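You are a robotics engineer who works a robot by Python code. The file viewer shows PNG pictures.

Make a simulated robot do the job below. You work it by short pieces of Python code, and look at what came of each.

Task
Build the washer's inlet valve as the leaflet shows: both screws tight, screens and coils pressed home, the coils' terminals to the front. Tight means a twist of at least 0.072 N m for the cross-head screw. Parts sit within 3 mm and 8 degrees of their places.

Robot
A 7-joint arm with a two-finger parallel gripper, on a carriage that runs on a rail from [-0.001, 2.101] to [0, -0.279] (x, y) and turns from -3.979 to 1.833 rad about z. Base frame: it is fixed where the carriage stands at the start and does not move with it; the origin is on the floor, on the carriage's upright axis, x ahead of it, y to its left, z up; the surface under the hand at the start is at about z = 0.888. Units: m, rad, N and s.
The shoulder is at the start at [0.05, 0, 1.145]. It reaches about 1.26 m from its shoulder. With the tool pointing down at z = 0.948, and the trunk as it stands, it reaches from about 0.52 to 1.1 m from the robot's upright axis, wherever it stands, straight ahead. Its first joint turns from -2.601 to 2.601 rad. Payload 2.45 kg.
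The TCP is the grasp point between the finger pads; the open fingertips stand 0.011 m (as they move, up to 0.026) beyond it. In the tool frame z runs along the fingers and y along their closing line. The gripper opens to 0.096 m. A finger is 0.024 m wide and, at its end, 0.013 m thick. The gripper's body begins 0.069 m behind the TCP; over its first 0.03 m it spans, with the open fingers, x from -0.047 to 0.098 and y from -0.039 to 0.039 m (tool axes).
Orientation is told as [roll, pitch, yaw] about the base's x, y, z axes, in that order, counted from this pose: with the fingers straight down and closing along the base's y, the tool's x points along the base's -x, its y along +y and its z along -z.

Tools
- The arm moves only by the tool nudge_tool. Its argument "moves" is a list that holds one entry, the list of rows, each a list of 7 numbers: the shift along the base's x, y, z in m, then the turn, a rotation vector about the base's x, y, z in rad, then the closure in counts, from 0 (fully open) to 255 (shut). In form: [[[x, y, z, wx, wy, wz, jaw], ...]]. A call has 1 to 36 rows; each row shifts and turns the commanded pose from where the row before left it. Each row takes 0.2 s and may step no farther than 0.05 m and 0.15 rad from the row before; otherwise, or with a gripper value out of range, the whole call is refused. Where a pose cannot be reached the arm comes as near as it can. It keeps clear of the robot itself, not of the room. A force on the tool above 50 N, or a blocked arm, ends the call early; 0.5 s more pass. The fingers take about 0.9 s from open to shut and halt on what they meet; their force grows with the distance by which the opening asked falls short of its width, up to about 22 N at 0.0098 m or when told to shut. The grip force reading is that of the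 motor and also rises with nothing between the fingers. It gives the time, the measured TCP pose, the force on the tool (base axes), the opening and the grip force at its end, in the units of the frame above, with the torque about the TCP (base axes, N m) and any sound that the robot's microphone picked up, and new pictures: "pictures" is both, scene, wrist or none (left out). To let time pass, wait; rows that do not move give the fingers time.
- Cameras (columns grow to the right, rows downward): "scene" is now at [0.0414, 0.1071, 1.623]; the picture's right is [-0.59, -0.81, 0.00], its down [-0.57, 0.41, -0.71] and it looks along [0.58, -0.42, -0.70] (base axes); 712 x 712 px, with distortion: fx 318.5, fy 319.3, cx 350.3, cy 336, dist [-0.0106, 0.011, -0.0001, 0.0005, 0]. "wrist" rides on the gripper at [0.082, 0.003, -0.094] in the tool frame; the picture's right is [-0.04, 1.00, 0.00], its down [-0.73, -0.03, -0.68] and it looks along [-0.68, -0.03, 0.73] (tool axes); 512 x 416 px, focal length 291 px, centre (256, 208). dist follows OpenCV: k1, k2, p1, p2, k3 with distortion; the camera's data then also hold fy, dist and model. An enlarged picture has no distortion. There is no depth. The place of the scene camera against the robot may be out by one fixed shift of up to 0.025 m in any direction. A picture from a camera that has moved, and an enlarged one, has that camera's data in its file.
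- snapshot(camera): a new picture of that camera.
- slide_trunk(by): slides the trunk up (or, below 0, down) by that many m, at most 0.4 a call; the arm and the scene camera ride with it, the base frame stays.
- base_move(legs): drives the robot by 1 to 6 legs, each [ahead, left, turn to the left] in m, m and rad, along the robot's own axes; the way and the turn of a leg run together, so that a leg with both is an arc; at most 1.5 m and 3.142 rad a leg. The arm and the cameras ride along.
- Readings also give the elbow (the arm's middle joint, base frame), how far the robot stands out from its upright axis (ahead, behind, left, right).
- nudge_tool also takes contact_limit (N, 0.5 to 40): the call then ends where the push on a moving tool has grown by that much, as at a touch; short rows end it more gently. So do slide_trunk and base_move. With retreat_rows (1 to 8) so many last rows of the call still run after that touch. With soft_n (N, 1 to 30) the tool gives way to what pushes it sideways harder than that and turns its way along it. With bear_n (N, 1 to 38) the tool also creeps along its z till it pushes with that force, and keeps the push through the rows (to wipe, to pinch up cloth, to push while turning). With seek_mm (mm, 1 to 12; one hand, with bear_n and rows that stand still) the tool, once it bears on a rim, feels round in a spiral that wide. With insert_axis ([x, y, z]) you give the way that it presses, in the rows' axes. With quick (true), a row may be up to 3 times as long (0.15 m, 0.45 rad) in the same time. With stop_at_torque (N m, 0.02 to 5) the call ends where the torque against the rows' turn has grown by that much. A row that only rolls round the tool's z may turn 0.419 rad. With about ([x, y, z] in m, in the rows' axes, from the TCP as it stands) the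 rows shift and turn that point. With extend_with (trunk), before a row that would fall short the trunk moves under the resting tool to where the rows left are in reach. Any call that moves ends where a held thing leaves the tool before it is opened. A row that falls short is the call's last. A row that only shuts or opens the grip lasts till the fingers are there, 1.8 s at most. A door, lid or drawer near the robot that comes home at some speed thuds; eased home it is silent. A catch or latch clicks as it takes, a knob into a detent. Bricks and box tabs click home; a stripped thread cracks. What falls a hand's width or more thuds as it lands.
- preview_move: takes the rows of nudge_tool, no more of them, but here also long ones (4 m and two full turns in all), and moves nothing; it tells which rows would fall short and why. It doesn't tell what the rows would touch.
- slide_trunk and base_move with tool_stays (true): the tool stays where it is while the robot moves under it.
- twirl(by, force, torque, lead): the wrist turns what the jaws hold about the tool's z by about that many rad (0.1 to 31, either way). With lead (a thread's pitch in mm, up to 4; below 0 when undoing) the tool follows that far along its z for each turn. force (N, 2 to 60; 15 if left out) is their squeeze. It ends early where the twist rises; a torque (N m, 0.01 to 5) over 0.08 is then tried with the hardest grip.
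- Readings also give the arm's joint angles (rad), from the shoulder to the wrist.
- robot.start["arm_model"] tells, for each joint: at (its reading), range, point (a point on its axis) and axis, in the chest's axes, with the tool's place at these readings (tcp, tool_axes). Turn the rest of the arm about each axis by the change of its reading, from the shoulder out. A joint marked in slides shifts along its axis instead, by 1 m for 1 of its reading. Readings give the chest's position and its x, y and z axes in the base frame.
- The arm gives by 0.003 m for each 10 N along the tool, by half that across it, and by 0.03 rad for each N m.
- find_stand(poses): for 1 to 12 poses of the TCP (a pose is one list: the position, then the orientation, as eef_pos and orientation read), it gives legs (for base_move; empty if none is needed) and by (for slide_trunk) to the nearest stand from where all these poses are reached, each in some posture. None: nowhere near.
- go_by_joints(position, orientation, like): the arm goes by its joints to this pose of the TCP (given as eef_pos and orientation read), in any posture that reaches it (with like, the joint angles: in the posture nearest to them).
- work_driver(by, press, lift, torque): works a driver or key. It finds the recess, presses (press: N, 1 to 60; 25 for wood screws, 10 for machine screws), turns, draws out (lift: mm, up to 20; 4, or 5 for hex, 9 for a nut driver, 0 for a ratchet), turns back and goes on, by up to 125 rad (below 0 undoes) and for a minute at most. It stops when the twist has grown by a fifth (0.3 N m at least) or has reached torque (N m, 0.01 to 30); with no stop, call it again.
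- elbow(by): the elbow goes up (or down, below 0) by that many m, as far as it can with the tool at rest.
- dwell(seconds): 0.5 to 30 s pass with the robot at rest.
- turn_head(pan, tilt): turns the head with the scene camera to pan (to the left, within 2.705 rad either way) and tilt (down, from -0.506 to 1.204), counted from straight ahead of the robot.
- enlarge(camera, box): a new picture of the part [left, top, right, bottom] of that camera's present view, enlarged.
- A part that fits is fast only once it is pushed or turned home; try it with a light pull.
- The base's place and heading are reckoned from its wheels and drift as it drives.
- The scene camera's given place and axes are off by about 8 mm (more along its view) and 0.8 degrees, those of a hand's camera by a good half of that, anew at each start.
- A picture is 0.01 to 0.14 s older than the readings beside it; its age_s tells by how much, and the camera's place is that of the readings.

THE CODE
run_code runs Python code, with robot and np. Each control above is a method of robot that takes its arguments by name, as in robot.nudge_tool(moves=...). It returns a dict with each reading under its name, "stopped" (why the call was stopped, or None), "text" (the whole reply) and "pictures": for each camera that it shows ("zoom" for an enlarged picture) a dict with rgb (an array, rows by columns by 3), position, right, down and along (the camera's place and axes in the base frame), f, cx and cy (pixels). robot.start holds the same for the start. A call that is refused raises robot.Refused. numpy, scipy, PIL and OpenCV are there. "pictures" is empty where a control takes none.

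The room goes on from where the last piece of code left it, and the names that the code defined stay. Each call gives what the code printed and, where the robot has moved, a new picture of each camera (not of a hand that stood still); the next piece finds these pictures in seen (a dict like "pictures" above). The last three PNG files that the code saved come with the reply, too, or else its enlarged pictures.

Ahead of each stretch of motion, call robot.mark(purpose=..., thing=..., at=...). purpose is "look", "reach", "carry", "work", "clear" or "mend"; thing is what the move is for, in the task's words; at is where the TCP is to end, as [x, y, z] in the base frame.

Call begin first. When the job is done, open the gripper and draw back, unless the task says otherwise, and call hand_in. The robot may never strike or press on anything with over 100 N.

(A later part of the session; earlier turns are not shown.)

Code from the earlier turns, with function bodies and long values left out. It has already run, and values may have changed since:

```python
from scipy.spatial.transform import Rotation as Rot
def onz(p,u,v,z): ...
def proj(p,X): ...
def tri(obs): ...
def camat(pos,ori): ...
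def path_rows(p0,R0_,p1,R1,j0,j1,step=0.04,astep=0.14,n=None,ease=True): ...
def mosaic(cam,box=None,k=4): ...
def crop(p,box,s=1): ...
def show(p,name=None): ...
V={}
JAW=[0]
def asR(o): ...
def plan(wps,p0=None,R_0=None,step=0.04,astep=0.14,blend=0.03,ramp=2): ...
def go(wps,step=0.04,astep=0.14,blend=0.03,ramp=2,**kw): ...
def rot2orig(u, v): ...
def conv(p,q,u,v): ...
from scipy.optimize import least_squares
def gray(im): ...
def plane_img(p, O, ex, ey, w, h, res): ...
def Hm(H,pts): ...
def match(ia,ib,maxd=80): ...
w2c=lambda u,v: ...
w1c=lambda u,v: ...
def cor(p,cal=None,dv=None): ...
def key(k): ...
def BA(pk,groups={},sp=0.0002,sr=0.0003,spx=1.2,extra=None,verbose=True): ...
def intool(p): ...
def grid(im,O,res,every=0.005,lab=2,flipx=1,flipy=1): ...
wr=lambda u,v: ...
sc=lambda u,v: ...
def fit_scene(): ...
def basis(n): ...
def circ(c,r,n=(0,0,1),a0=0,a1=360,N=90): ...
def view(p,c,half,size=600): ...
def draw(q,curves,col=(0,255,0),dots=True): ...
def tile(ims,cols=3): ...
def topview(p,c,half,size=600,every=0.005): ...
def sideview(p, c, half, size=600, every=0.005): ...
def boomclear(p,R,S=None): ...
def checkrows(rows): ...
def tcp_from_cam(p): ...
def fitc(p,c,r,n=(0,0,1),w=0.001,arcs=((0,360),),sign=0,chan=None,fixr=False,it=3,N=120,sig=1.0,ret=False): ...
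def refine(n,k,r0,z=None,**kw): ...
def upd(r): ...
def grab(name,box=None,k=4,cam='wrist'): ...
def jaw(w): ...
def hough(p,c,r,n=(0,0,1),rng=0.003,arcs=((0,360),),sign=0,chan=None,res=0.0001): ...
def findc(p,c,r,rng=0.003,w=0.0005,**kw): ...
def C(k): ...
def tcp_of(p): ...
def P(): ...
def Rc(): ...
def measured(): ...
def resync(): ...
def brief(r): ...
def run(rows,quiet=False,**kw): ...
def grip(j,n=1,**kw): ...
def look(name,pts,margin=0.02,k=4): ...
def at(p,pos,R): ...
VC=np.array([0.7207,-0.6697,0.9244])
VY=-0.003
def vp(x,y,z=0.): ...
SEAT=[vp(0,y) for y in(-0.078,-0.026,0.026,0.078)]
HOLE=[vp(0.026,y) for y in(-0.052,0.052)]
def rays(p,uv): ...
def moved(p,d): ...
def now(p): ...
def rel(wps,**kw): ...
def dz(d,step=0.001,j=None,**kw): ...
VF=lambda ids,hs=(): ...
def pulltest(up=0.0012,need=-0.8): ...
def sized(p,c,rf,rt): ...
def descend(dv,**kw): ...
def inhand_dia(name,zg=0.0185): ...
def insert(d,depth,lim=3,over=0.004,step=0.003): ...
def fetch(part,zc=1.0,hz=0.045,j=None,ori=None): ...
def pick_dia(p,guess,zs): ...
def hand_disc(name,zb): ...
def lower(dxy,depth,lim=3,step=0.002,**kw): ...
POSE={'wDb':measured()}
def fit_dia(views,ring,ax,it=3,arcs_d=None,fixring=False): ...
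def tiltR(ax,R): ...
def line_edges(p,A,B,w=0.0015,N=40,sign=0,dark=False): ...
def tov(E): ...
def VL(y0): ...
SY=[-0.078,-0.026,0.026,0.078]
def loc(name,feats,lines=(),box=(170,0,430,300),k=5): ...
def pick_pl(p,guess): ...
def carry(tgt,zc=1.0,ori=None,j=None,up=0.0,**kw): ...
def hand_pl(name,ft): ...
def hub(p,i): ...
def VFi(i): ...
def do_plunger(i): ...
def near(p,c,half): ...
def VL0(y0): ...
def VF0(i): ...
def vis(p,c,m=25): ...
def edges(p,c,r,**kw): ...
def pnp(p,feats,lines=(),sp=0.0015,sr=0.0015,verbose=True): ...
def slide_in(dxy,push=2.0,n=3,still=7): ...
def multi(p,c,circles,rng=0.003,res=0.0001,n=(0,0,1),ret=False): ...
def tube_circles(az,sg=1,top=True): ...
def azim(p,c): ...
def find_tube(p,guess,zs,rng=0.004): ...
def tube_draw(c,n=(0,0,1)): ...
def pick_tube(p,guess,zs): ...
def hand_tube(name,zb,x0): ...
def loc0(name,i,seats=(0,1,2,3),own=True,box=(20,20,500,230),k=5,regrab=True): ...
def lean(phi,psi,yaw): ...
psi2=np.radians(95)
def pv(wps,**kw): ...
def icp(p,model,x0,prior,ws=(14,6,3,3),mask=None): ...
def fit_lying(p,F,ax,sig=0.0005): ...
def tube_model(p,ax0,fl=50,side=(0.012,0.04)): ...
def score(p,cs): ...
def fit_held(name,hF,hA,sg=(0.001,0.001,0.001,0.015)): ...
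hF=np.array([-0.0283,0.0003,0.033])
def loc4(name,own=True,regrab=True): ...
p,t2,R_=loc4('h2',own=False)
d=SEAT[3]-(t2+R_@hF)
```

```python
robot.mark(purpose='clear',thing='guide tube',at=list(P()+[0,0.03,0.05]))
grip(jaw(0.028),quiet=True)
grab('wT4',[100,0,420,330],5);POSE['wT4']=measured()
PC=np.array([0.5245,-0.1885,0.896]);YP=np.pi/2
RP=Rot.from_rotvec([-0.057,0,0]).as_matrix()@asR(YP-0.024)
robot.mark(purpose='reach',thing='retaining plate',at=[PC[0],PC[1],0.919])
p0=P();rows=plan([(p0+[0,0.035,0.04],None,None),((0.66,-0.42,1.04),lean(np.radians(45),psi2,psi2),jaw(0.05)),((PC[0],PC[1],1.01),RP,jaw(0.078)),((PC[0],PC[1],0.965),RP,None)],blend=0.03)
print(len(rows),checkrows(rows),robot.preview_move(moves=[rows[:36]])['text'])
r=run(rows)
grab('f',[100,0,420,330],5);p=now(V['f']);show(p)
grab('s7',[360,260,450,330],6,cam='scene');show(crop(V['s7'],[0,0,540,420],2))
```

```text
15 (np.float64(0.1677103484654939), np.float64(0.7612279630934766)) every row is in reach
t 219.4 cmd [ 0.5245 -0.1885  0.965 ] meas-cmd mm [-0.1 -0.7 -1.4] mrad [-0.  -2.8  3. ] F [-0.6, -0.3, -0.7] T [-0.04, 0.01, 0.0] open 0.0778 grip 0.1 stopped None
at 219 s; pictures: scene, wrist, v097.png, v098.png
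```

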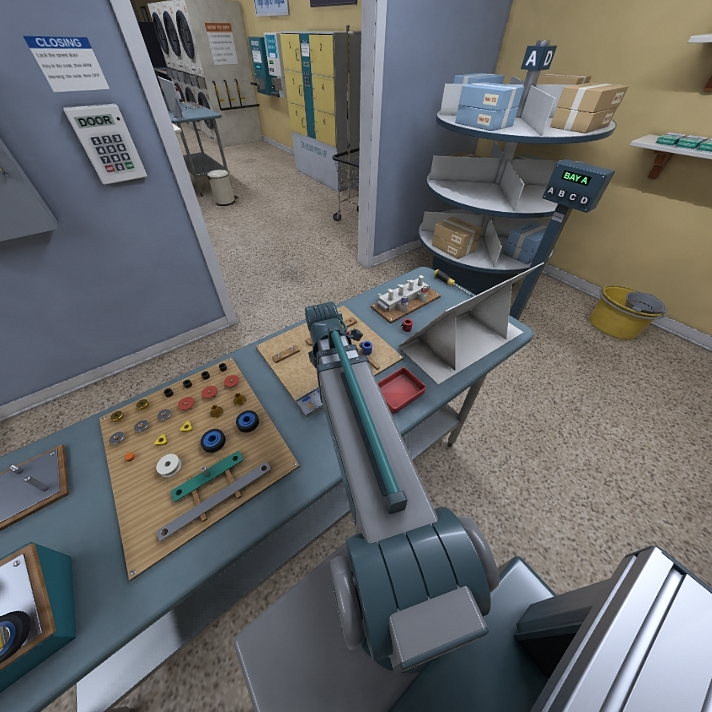

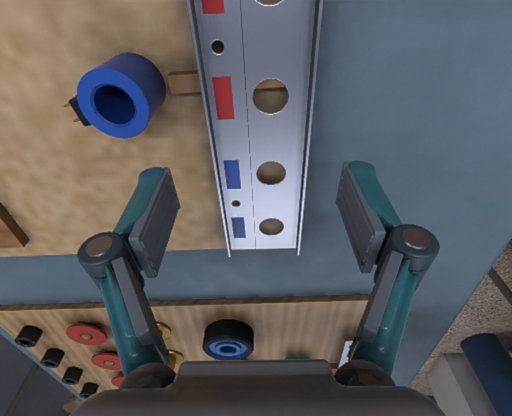

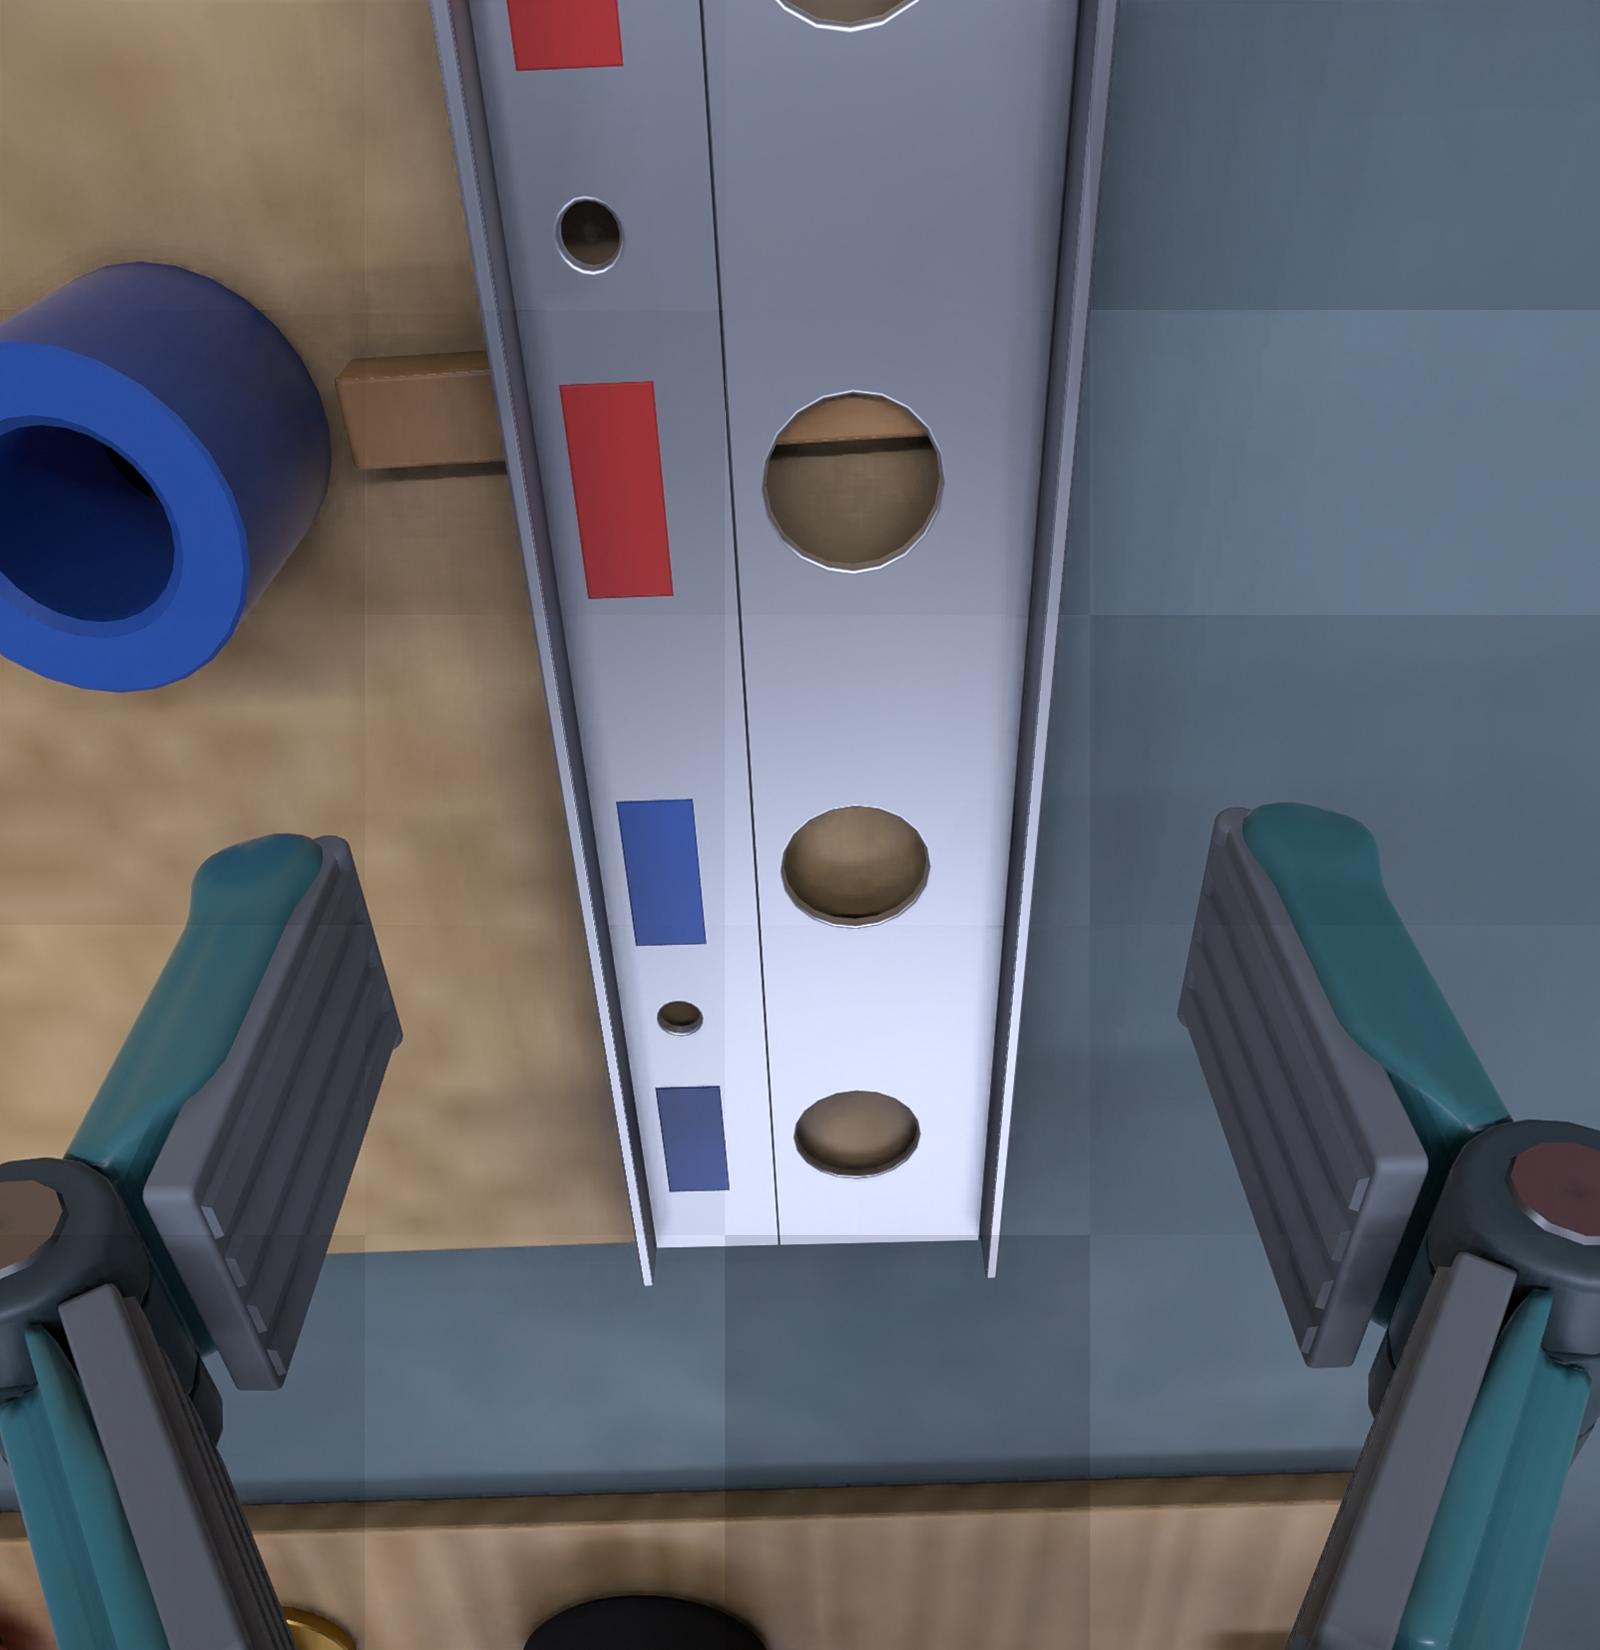

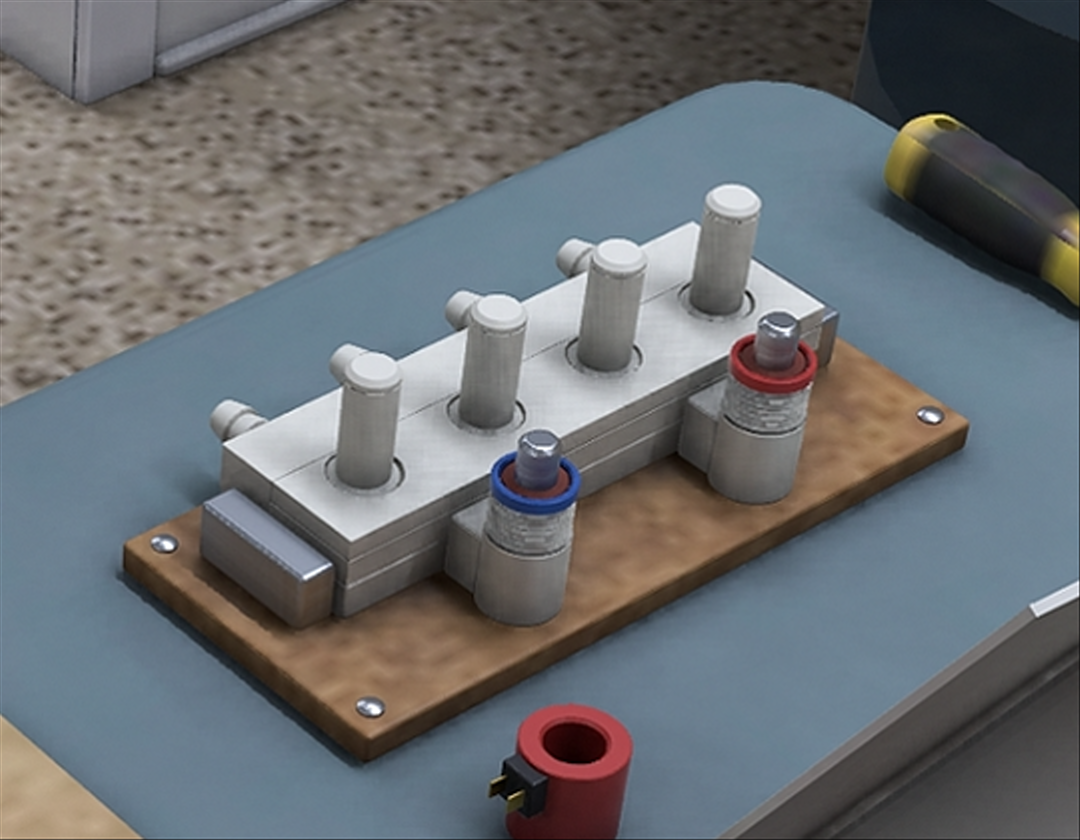

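```python
PH=[np.array([0,y,0.]) for y in SY];PS=[np.array([0.026,y,0.]) for y in(-0.052,0.052)]
def pose6(x,R0_): return x[:3],Rot.from_rotvec(x[3:6]).as_matrix()@R0_
Rp0=Rot.from_rotvec([-0.057,0,0]).as_matrix()@Rot.from_rotvec([0,0,-0.024]).as_matrix()
ob=[(PH[1],853,481),(PH[2],855,866),(PH[3],857,1134),(PS[0],589,235),(PS[1],680,1018)]
def res(x):
    t,R=pose6(x,Rp0);return np.concatenate([proj(p,t+R@a)-(u,v) for a,u,v in ob]+[x[3:5]/0.02])
so=least_squares(res,np.r_[PC-[0.007,0,0],0,0,0],x_scale=1e-3);tP,RPl=pose6(so.x,Rp0);print(tP,Rot.from_matrix(RPl).as_rotvec(),so.fun.round(1))
res_=0.0001
ims=[]
for z in(0,0.008):
    im,_=plane_img(p,tP+RPl@[-0.035,0.112,z],RPl[:,0],-RPl[:,1],850,1800,res_);ims.append(grid(im,(-0.035,0.112),res_,0.005,flipy=-1))
show(np.hstack(ims))
```

```text
[ 0.5159 -0.1882  0.8953] [-0.0551 -0.0219 -0.023 ] [-0.8  1.2  0.2 -0.3  0.3 -0.1  0.4 -0.8  0.1  0.1  0.1 -1.1]
at 219 s; pictures: v099.png
```

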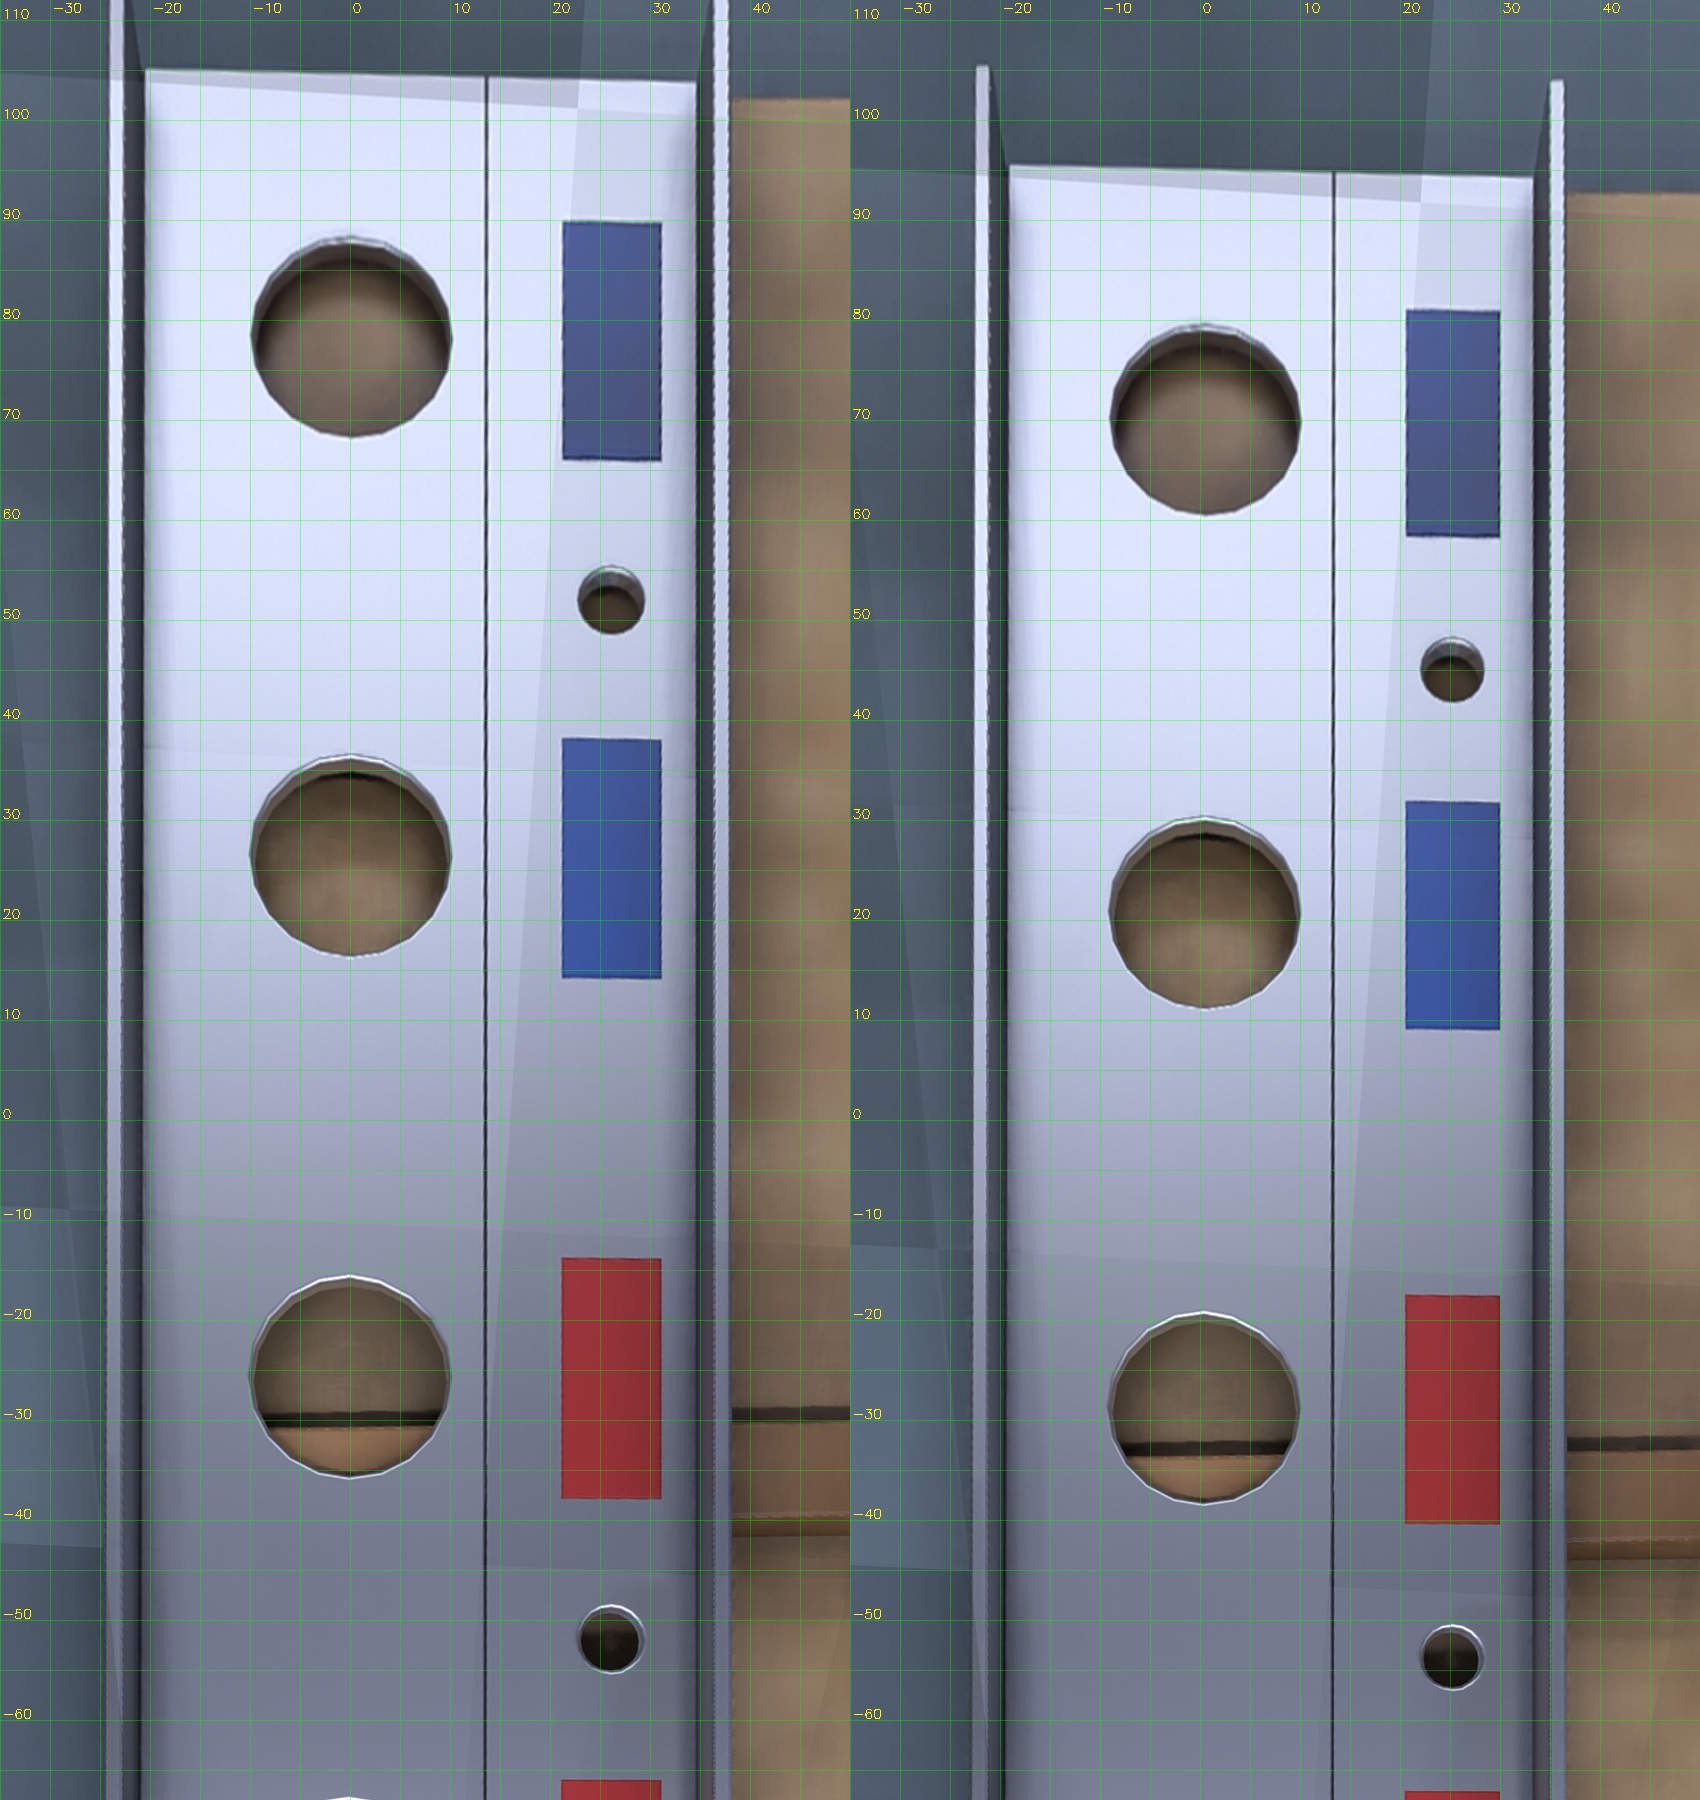

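```python
import inspect
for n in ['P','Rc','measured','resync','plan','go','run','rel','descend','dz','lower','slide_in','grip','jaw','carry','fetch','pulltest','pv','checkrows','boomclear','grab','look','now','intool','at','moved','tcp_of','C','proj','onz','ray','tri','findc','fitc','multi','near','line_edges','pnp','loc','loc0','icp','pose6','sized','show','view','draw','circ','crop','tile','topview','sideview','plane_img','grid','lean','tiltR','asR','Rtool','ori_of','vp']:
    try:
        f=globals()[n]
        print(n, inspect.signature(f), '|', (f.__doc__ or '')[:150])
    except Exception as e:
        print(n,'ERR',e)
print(P(), Rc(), JAW)
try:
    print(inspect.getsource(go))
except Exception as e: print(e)
s=robot.snapshot(camera='wrist'); s2=robot.snapshot(camera='scene')
from PIL import Image
Image.fromarray(s['pictures']['wrist']['rgb']).resize((1024,832)).save('w.png')
Image.fromarray(s2['pictures']['scene']['rgb']).resize((1424,1424)).save('s.png')
print(s['text'])
```

```text
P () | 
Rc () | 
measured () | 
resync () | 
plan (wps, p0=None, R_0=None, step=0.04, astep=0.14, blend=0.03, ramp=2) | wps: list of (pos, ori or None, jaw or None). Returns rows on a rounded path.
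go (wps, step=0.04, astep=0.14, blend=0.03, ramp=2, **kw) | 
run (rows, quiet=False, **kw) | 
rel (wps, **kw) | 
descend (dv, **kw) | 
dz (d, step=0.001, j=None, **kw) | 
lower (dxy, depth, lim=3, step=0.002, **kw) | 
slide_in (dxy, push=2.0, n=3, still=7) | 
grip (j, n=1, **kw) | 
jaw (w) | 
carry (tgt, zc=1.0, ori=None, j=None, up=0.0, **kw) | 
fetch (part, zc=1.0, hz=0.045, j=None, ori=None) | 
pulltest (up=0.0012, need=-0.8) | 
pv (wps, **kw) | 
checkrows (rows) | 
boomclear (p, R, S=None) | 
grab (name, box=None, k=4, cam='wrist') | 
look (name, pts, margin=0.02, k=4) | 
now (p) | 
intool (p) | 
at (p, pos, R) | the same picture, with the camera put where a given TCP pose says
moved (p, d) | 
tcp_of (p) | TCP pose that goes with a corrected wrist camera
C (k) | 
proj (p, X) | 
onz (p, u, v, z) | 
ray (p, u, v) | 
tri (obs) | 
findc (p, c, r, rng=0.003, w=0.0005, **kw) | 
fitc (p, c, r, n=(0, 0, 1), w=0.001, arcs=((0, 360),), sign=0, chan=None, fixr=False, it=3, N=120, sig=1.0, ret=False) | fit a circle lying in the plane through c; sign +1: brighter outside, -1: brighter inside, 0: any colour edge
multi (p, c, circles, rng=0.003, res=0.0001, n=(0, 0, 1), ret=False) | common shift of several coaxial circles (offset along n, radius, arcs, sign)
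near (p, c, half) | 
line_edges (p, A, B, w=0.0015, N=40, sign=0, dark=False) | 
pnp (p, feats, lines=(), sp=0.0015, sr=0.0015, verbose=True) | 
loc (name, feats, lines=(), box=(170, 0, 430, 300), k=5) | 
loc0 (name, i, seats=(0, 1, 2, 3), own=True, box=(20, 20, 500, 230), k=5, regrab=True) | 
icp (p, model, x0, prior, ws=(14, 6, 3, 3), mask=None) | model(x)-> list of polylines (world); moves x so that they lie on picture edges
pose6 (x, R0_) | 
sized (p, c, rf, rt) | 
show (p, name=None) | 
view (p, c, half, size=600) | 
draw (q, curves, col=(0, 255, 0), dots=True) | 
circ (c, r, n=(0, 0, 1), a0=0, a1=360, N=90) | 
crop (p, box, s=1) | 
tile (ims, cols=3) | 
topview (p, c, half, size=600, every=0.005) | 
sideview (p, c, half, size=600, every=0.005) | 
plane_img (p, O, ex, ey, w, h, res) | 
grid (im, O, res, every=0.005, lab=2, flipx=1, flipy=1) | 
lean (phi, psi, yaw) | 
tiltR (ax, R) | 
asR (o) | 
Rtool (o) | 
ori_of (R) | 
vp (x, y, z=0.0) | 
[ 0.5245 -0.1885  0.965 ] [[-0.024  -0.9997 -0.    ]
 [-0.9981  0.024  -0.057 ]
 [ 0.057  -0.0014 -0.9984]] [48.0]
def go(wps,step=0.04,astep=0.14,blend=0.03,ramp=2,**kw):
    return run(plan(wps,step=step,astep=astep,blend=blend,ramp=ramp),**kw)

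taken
at 219 s; pictures: w.png, s.png
```

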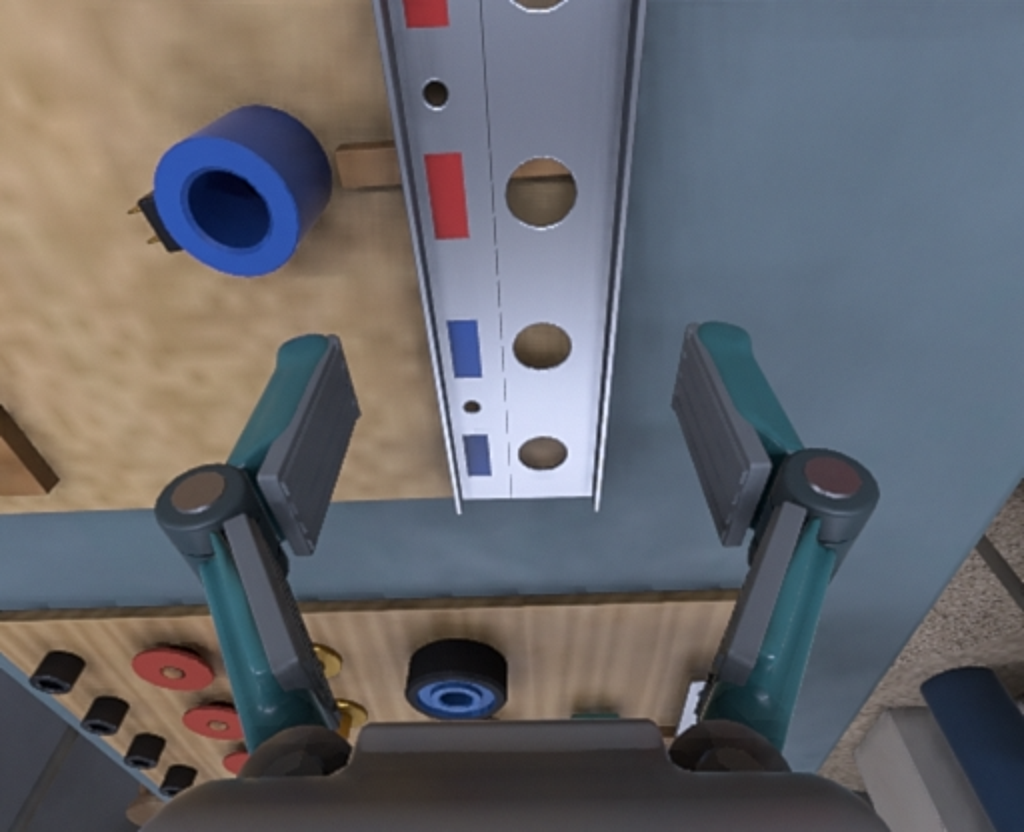

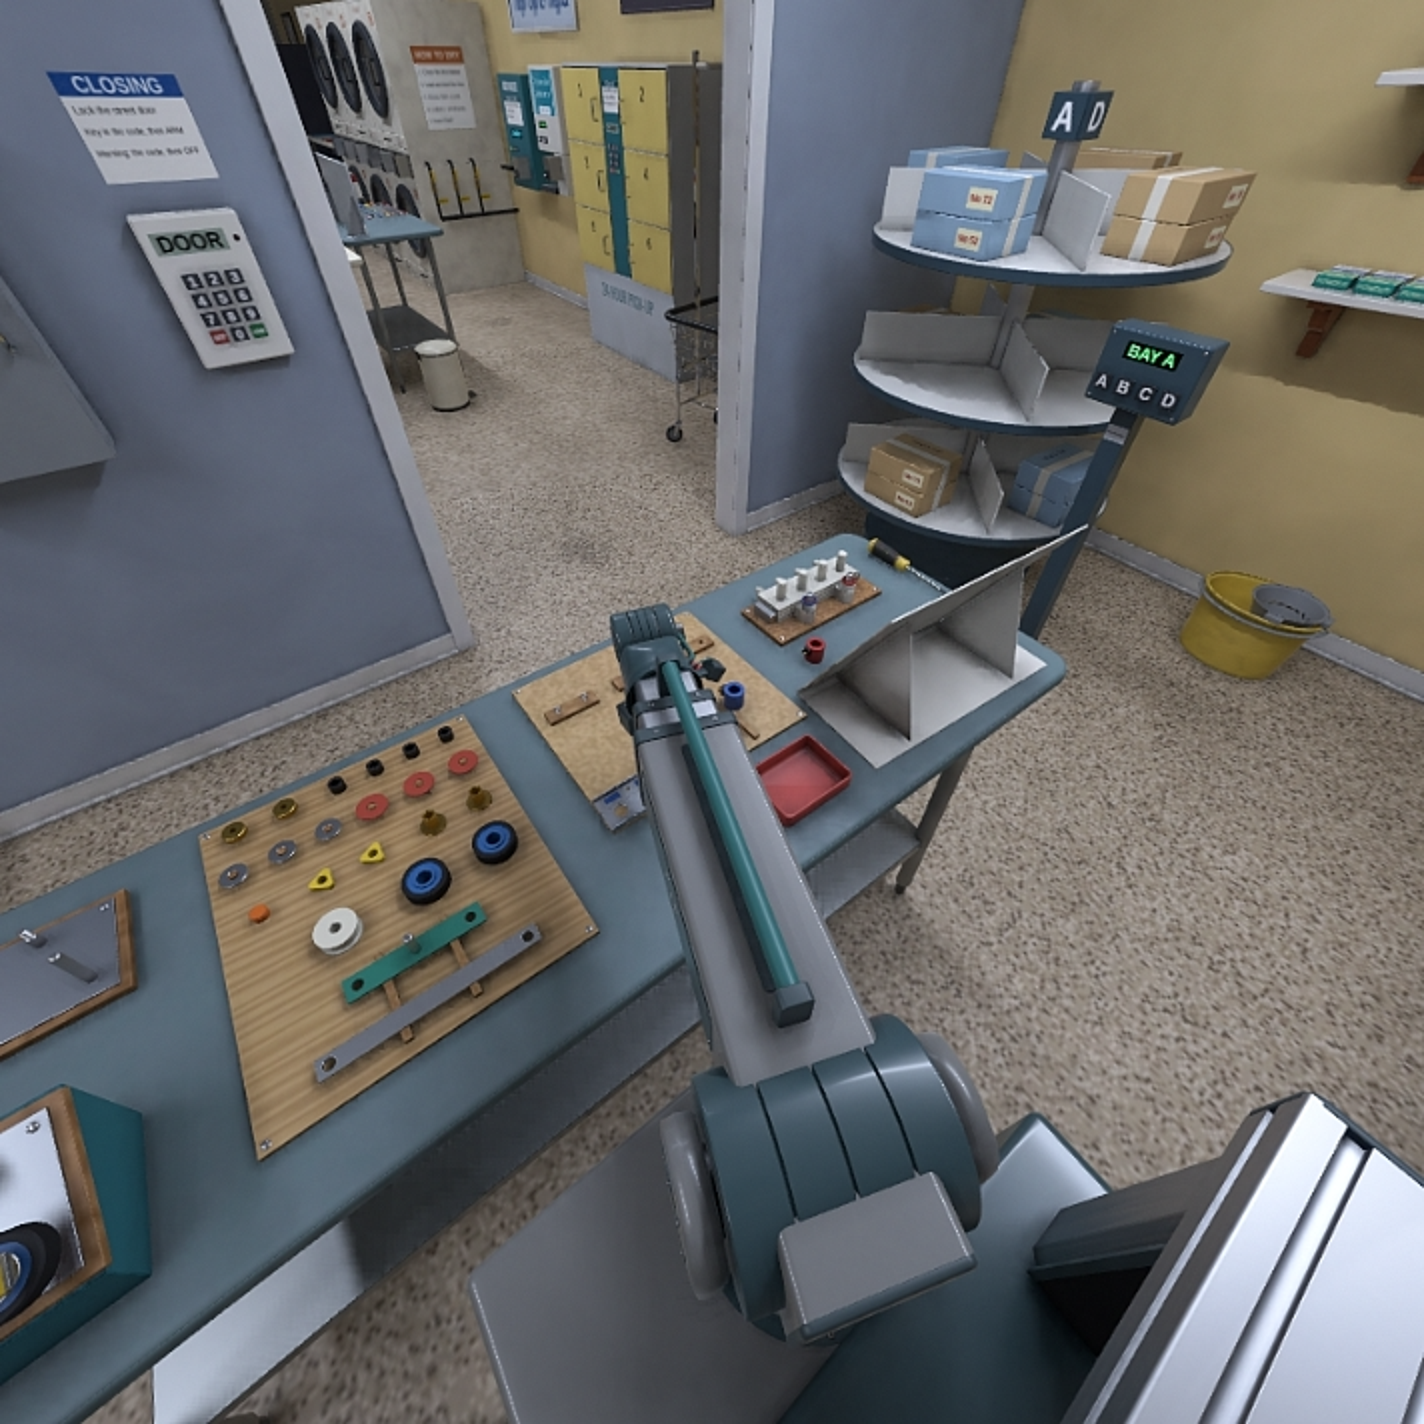

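```python
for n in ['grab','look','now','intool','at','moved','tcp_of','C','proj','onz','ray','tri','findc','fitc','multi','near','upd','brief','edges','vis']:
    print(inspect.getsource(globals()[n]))
print(tP, Rot.from_matrix(RPl).as_rotvec(), PH, PS, VC, VY, SEAT, HOLE)
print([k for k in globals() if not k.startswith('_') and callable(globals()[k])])
print(list(V.keys()))
```

```text
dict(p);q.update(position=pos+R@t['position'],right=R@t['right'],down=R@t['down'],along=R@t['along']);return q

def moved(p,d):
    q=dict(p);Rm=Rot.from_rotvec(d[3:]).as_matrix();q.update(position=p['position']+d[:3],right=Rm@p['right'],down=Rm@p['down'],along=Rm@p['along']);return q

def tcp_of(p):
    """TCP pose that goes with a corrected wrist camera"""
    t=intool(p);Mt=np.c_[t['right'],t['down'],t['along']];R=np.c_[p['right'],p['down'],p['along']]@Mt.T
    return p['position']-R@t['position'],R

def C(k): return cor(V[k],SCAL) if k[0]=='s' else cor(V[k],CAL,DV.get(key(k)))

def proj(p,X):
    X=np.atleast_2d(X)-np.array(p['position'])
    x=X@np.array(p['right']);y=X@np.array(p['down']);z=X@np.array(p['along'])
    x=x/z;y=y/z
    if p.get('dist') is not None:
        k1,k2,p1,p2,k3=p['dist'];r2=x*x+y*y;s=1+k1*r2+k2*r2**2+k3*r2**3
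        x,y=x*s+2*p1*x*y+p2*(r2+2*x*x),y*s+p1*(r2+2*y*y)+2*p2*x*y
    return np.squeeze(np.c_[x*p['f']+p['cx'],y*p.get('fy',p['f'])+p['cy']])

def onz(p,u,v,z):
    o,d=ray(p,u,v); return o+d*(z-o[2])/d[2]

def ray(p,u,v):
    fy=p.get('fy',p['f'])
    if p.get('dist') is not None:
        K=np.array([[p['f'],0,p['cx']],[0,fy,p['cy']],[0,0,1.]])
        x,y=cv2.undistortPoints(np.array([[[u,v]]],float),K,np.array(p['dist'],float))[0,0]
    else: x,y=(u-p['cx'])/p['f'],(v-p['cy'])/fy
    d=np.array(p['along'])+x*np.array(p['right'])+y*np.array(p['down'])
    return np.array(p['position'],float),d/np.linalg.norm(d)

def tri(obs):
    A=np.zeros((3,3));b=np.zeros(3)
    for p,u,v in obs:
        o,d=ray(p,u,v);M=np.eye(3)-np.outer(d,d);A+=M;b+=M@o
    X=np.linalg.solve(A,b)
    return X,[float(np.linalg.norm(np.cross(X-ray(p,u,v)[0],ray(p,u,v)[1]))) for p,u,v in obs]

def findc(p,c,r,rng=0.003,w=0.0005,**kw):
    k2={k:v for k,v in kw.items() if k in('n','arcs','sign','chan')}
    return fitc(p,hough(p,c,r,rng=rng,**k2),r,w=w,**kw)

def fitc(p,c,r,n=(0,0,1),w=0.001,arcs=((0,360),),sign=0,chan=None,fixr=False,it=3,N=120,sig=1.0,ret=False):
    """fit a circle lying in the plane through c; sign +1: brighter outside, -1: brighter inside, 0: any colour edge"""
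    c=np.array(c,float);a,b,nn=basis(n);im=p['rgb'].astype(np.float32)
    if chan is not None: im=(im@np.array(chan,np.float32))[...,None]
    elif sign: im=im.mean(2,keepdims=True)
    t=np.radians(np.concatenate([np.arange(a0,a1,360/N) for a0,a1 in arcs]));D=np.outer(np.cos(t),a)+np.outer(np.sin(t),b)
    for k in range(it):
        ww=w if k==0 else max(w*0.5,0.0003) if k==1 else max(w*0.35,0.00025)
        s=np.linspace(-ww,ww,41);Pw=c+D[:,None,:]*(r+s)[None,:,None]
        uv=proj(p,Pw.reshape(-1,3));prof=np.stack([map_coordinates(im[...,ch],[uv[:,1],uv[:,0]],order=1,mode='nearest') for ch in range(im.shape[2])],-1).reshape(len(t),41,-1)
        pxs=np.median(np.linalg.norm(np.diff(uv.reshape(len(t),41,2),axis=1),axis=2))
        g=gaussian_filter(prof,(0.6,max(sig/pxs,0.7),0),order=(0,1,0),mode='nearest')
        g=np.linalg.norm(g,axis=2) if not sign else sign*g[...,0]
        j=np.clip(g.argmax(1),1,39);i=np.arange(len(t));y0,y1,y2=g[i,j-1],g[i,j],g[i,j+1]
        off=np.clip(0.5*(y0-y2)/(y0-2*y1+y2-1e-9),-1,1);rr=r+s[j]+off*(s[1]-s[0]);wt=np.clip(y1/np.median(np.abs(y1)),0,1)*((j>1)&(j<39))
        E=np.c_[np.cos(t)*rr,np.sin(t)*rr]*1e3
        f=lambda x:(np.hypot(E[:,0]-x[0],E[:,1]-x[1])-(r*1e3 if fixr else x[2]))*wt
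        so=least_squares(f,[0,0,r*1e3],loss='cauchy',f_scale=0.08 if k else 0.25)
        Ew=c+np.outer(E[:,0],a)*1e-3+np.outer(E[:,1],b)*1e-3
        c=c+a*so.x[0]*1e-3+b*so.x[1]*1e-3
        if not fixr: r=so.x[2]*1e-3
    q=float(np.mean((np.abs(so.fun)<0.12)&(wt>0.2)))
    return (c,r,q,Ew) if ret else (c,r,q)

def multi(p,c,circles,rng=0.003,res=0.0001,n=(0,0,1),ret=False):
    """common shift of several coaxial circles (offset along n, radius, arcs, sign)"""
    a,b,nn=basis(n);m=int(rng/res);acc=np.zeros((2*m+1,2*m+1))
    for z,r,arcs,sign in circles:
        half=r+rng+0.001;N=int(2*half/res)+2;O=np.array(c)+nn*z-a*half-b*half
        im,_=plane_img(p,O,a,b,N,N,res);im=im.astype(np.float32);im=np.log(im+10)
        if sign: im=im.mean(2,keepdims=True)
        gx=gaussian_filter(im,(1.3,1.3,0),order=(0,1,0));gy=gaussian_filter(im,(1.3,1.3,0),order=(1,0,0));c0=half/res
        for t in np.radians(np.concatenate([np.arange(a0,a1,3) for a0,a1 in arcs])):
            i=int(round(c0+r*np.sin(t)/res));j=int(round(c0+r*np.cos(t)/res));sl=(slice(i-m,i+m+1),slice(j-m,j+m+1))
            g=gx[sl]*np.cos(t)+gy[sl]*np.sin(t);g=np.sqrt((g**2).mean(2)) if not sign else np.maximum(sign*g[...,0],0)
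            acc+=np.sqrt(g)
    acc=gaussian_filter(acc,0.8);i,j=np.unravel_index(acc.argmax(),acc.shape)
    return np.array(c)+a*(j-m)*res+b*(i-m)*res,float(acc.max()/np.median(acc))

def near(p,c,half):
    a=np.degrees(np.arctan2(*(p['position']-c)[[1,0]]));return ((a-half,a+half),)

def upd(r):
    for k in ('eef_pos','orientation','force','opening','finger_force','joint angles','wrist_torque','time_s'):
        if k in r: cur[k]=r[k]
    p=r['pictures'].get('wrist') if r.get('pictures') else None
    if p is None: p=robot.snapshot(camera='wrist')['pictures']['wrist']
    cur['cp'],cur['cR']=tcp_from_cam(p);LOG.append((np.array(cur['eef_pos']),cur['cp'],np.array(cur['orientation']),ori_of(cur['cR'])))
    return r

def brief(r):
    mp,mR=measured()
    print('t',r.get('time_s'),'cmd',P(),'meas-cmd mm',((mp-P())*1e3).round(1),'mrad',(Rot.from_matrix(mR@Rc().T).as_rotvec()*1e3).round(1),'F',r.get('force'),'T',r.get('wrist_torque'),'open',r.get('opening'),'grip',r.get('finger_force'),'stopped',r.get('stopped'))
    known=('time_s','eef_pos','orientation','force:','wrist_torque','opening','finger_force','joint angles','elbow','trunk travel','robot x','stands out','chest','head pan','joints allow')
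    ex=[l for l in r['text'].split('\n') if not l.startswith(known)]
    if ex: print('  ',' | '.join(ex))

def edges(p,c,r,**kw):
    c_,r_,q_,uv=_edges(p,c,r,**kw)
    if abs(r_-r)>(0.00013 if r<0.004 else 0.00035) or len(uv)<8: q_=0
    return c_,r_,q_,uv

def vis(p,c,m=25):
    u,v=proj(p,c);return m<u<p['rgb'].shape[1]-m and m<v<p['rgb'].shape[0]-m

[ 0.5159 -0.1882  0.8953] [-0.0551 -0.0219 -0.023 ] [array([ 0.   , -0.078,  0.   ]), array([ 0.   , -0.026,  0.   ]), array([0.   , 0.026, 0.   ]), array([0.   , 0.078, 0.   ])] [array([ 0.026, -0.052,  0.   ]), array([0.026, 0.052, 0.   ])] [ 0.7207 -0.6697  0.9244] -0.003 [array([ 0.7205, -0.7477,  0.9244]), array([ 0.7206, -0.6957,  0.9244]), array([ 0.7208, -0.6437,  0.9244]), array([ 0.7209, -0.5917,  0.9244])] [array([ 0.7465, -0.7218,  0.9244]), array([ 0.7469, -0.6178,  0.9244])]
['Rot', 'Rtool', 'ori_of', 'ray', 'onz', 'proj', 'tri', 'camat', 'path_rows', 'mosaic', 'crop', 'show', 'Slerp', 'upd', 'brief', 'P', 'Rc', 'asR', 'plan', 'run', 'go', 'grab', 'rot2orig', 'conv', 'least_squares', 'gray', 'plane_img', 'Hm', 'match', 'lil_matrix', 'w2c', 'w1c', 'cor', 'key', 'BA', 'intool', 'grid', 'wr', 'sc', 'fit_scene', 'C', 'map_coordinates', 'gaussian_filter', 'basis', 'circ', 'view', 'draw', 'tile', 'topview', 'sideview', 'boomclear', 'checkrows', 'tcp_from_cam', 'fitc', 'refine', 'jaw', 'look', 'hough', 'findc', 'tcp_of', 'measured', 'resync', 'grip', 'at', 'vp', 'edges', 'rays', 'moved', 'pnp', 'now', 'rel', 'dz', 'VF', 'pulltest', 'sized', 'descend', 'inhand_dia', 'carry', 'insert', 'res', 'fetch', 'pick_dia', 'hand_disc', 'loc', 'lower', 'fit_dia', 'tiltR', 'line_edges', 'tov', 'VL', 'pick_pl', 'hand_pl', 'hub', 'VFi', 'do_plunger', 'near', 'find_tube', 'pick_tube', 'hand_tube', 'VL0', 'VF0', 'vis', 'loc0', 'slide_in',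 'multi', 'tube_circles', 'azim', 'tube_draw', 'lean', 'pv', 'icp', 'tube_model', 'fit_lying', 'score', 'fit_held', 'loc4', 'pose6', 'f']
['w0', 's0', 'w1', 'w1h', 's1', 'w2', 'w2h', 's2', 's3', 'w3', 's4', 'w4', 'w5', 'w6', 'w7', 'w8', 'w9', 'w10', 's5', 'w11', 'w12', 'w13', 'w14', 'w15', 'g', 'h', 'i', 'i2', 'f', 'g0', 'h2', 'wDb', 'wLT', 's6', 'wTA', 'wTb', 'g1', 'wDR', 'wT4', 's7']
at 219 s; pictures: none, as the robot has not moved
```

```python
def plate_curves(t,R,lipx=(-0.0225,0.0365)):
    cs=[circ(h,0.010) for h in PH]+[circ(h,0.0033) for h in PS]
    for x in lipx:
        cs+=[np.linspace([x,-0.105,0.008],[x,0.105,0.008],60)]
    cs+=[np.linspace([0.0135,-0.105,0],[0.0135,0.105,0],60),np.linspace([-0.021,0.105,0],[0.035,0.105,0],20),np.linspace([-0.021,-0.105,0],[0.035,-0.105,0],20)]
    return [c@R.T+t for c in cs]
grab('f2',[170,0,350,270],5)
q=now(V['f2'])
show(draw(q,plate_curves(tP,RPl)),'a.png'); show(q,'b.png')
sc_=robot.enlarge(camera='scene',box=[350,255,470,335]); show(sc_['pictures']['zoom'],'c.png')
```

```text
at 219 s; pictures: a.png, b.png, c.png
```

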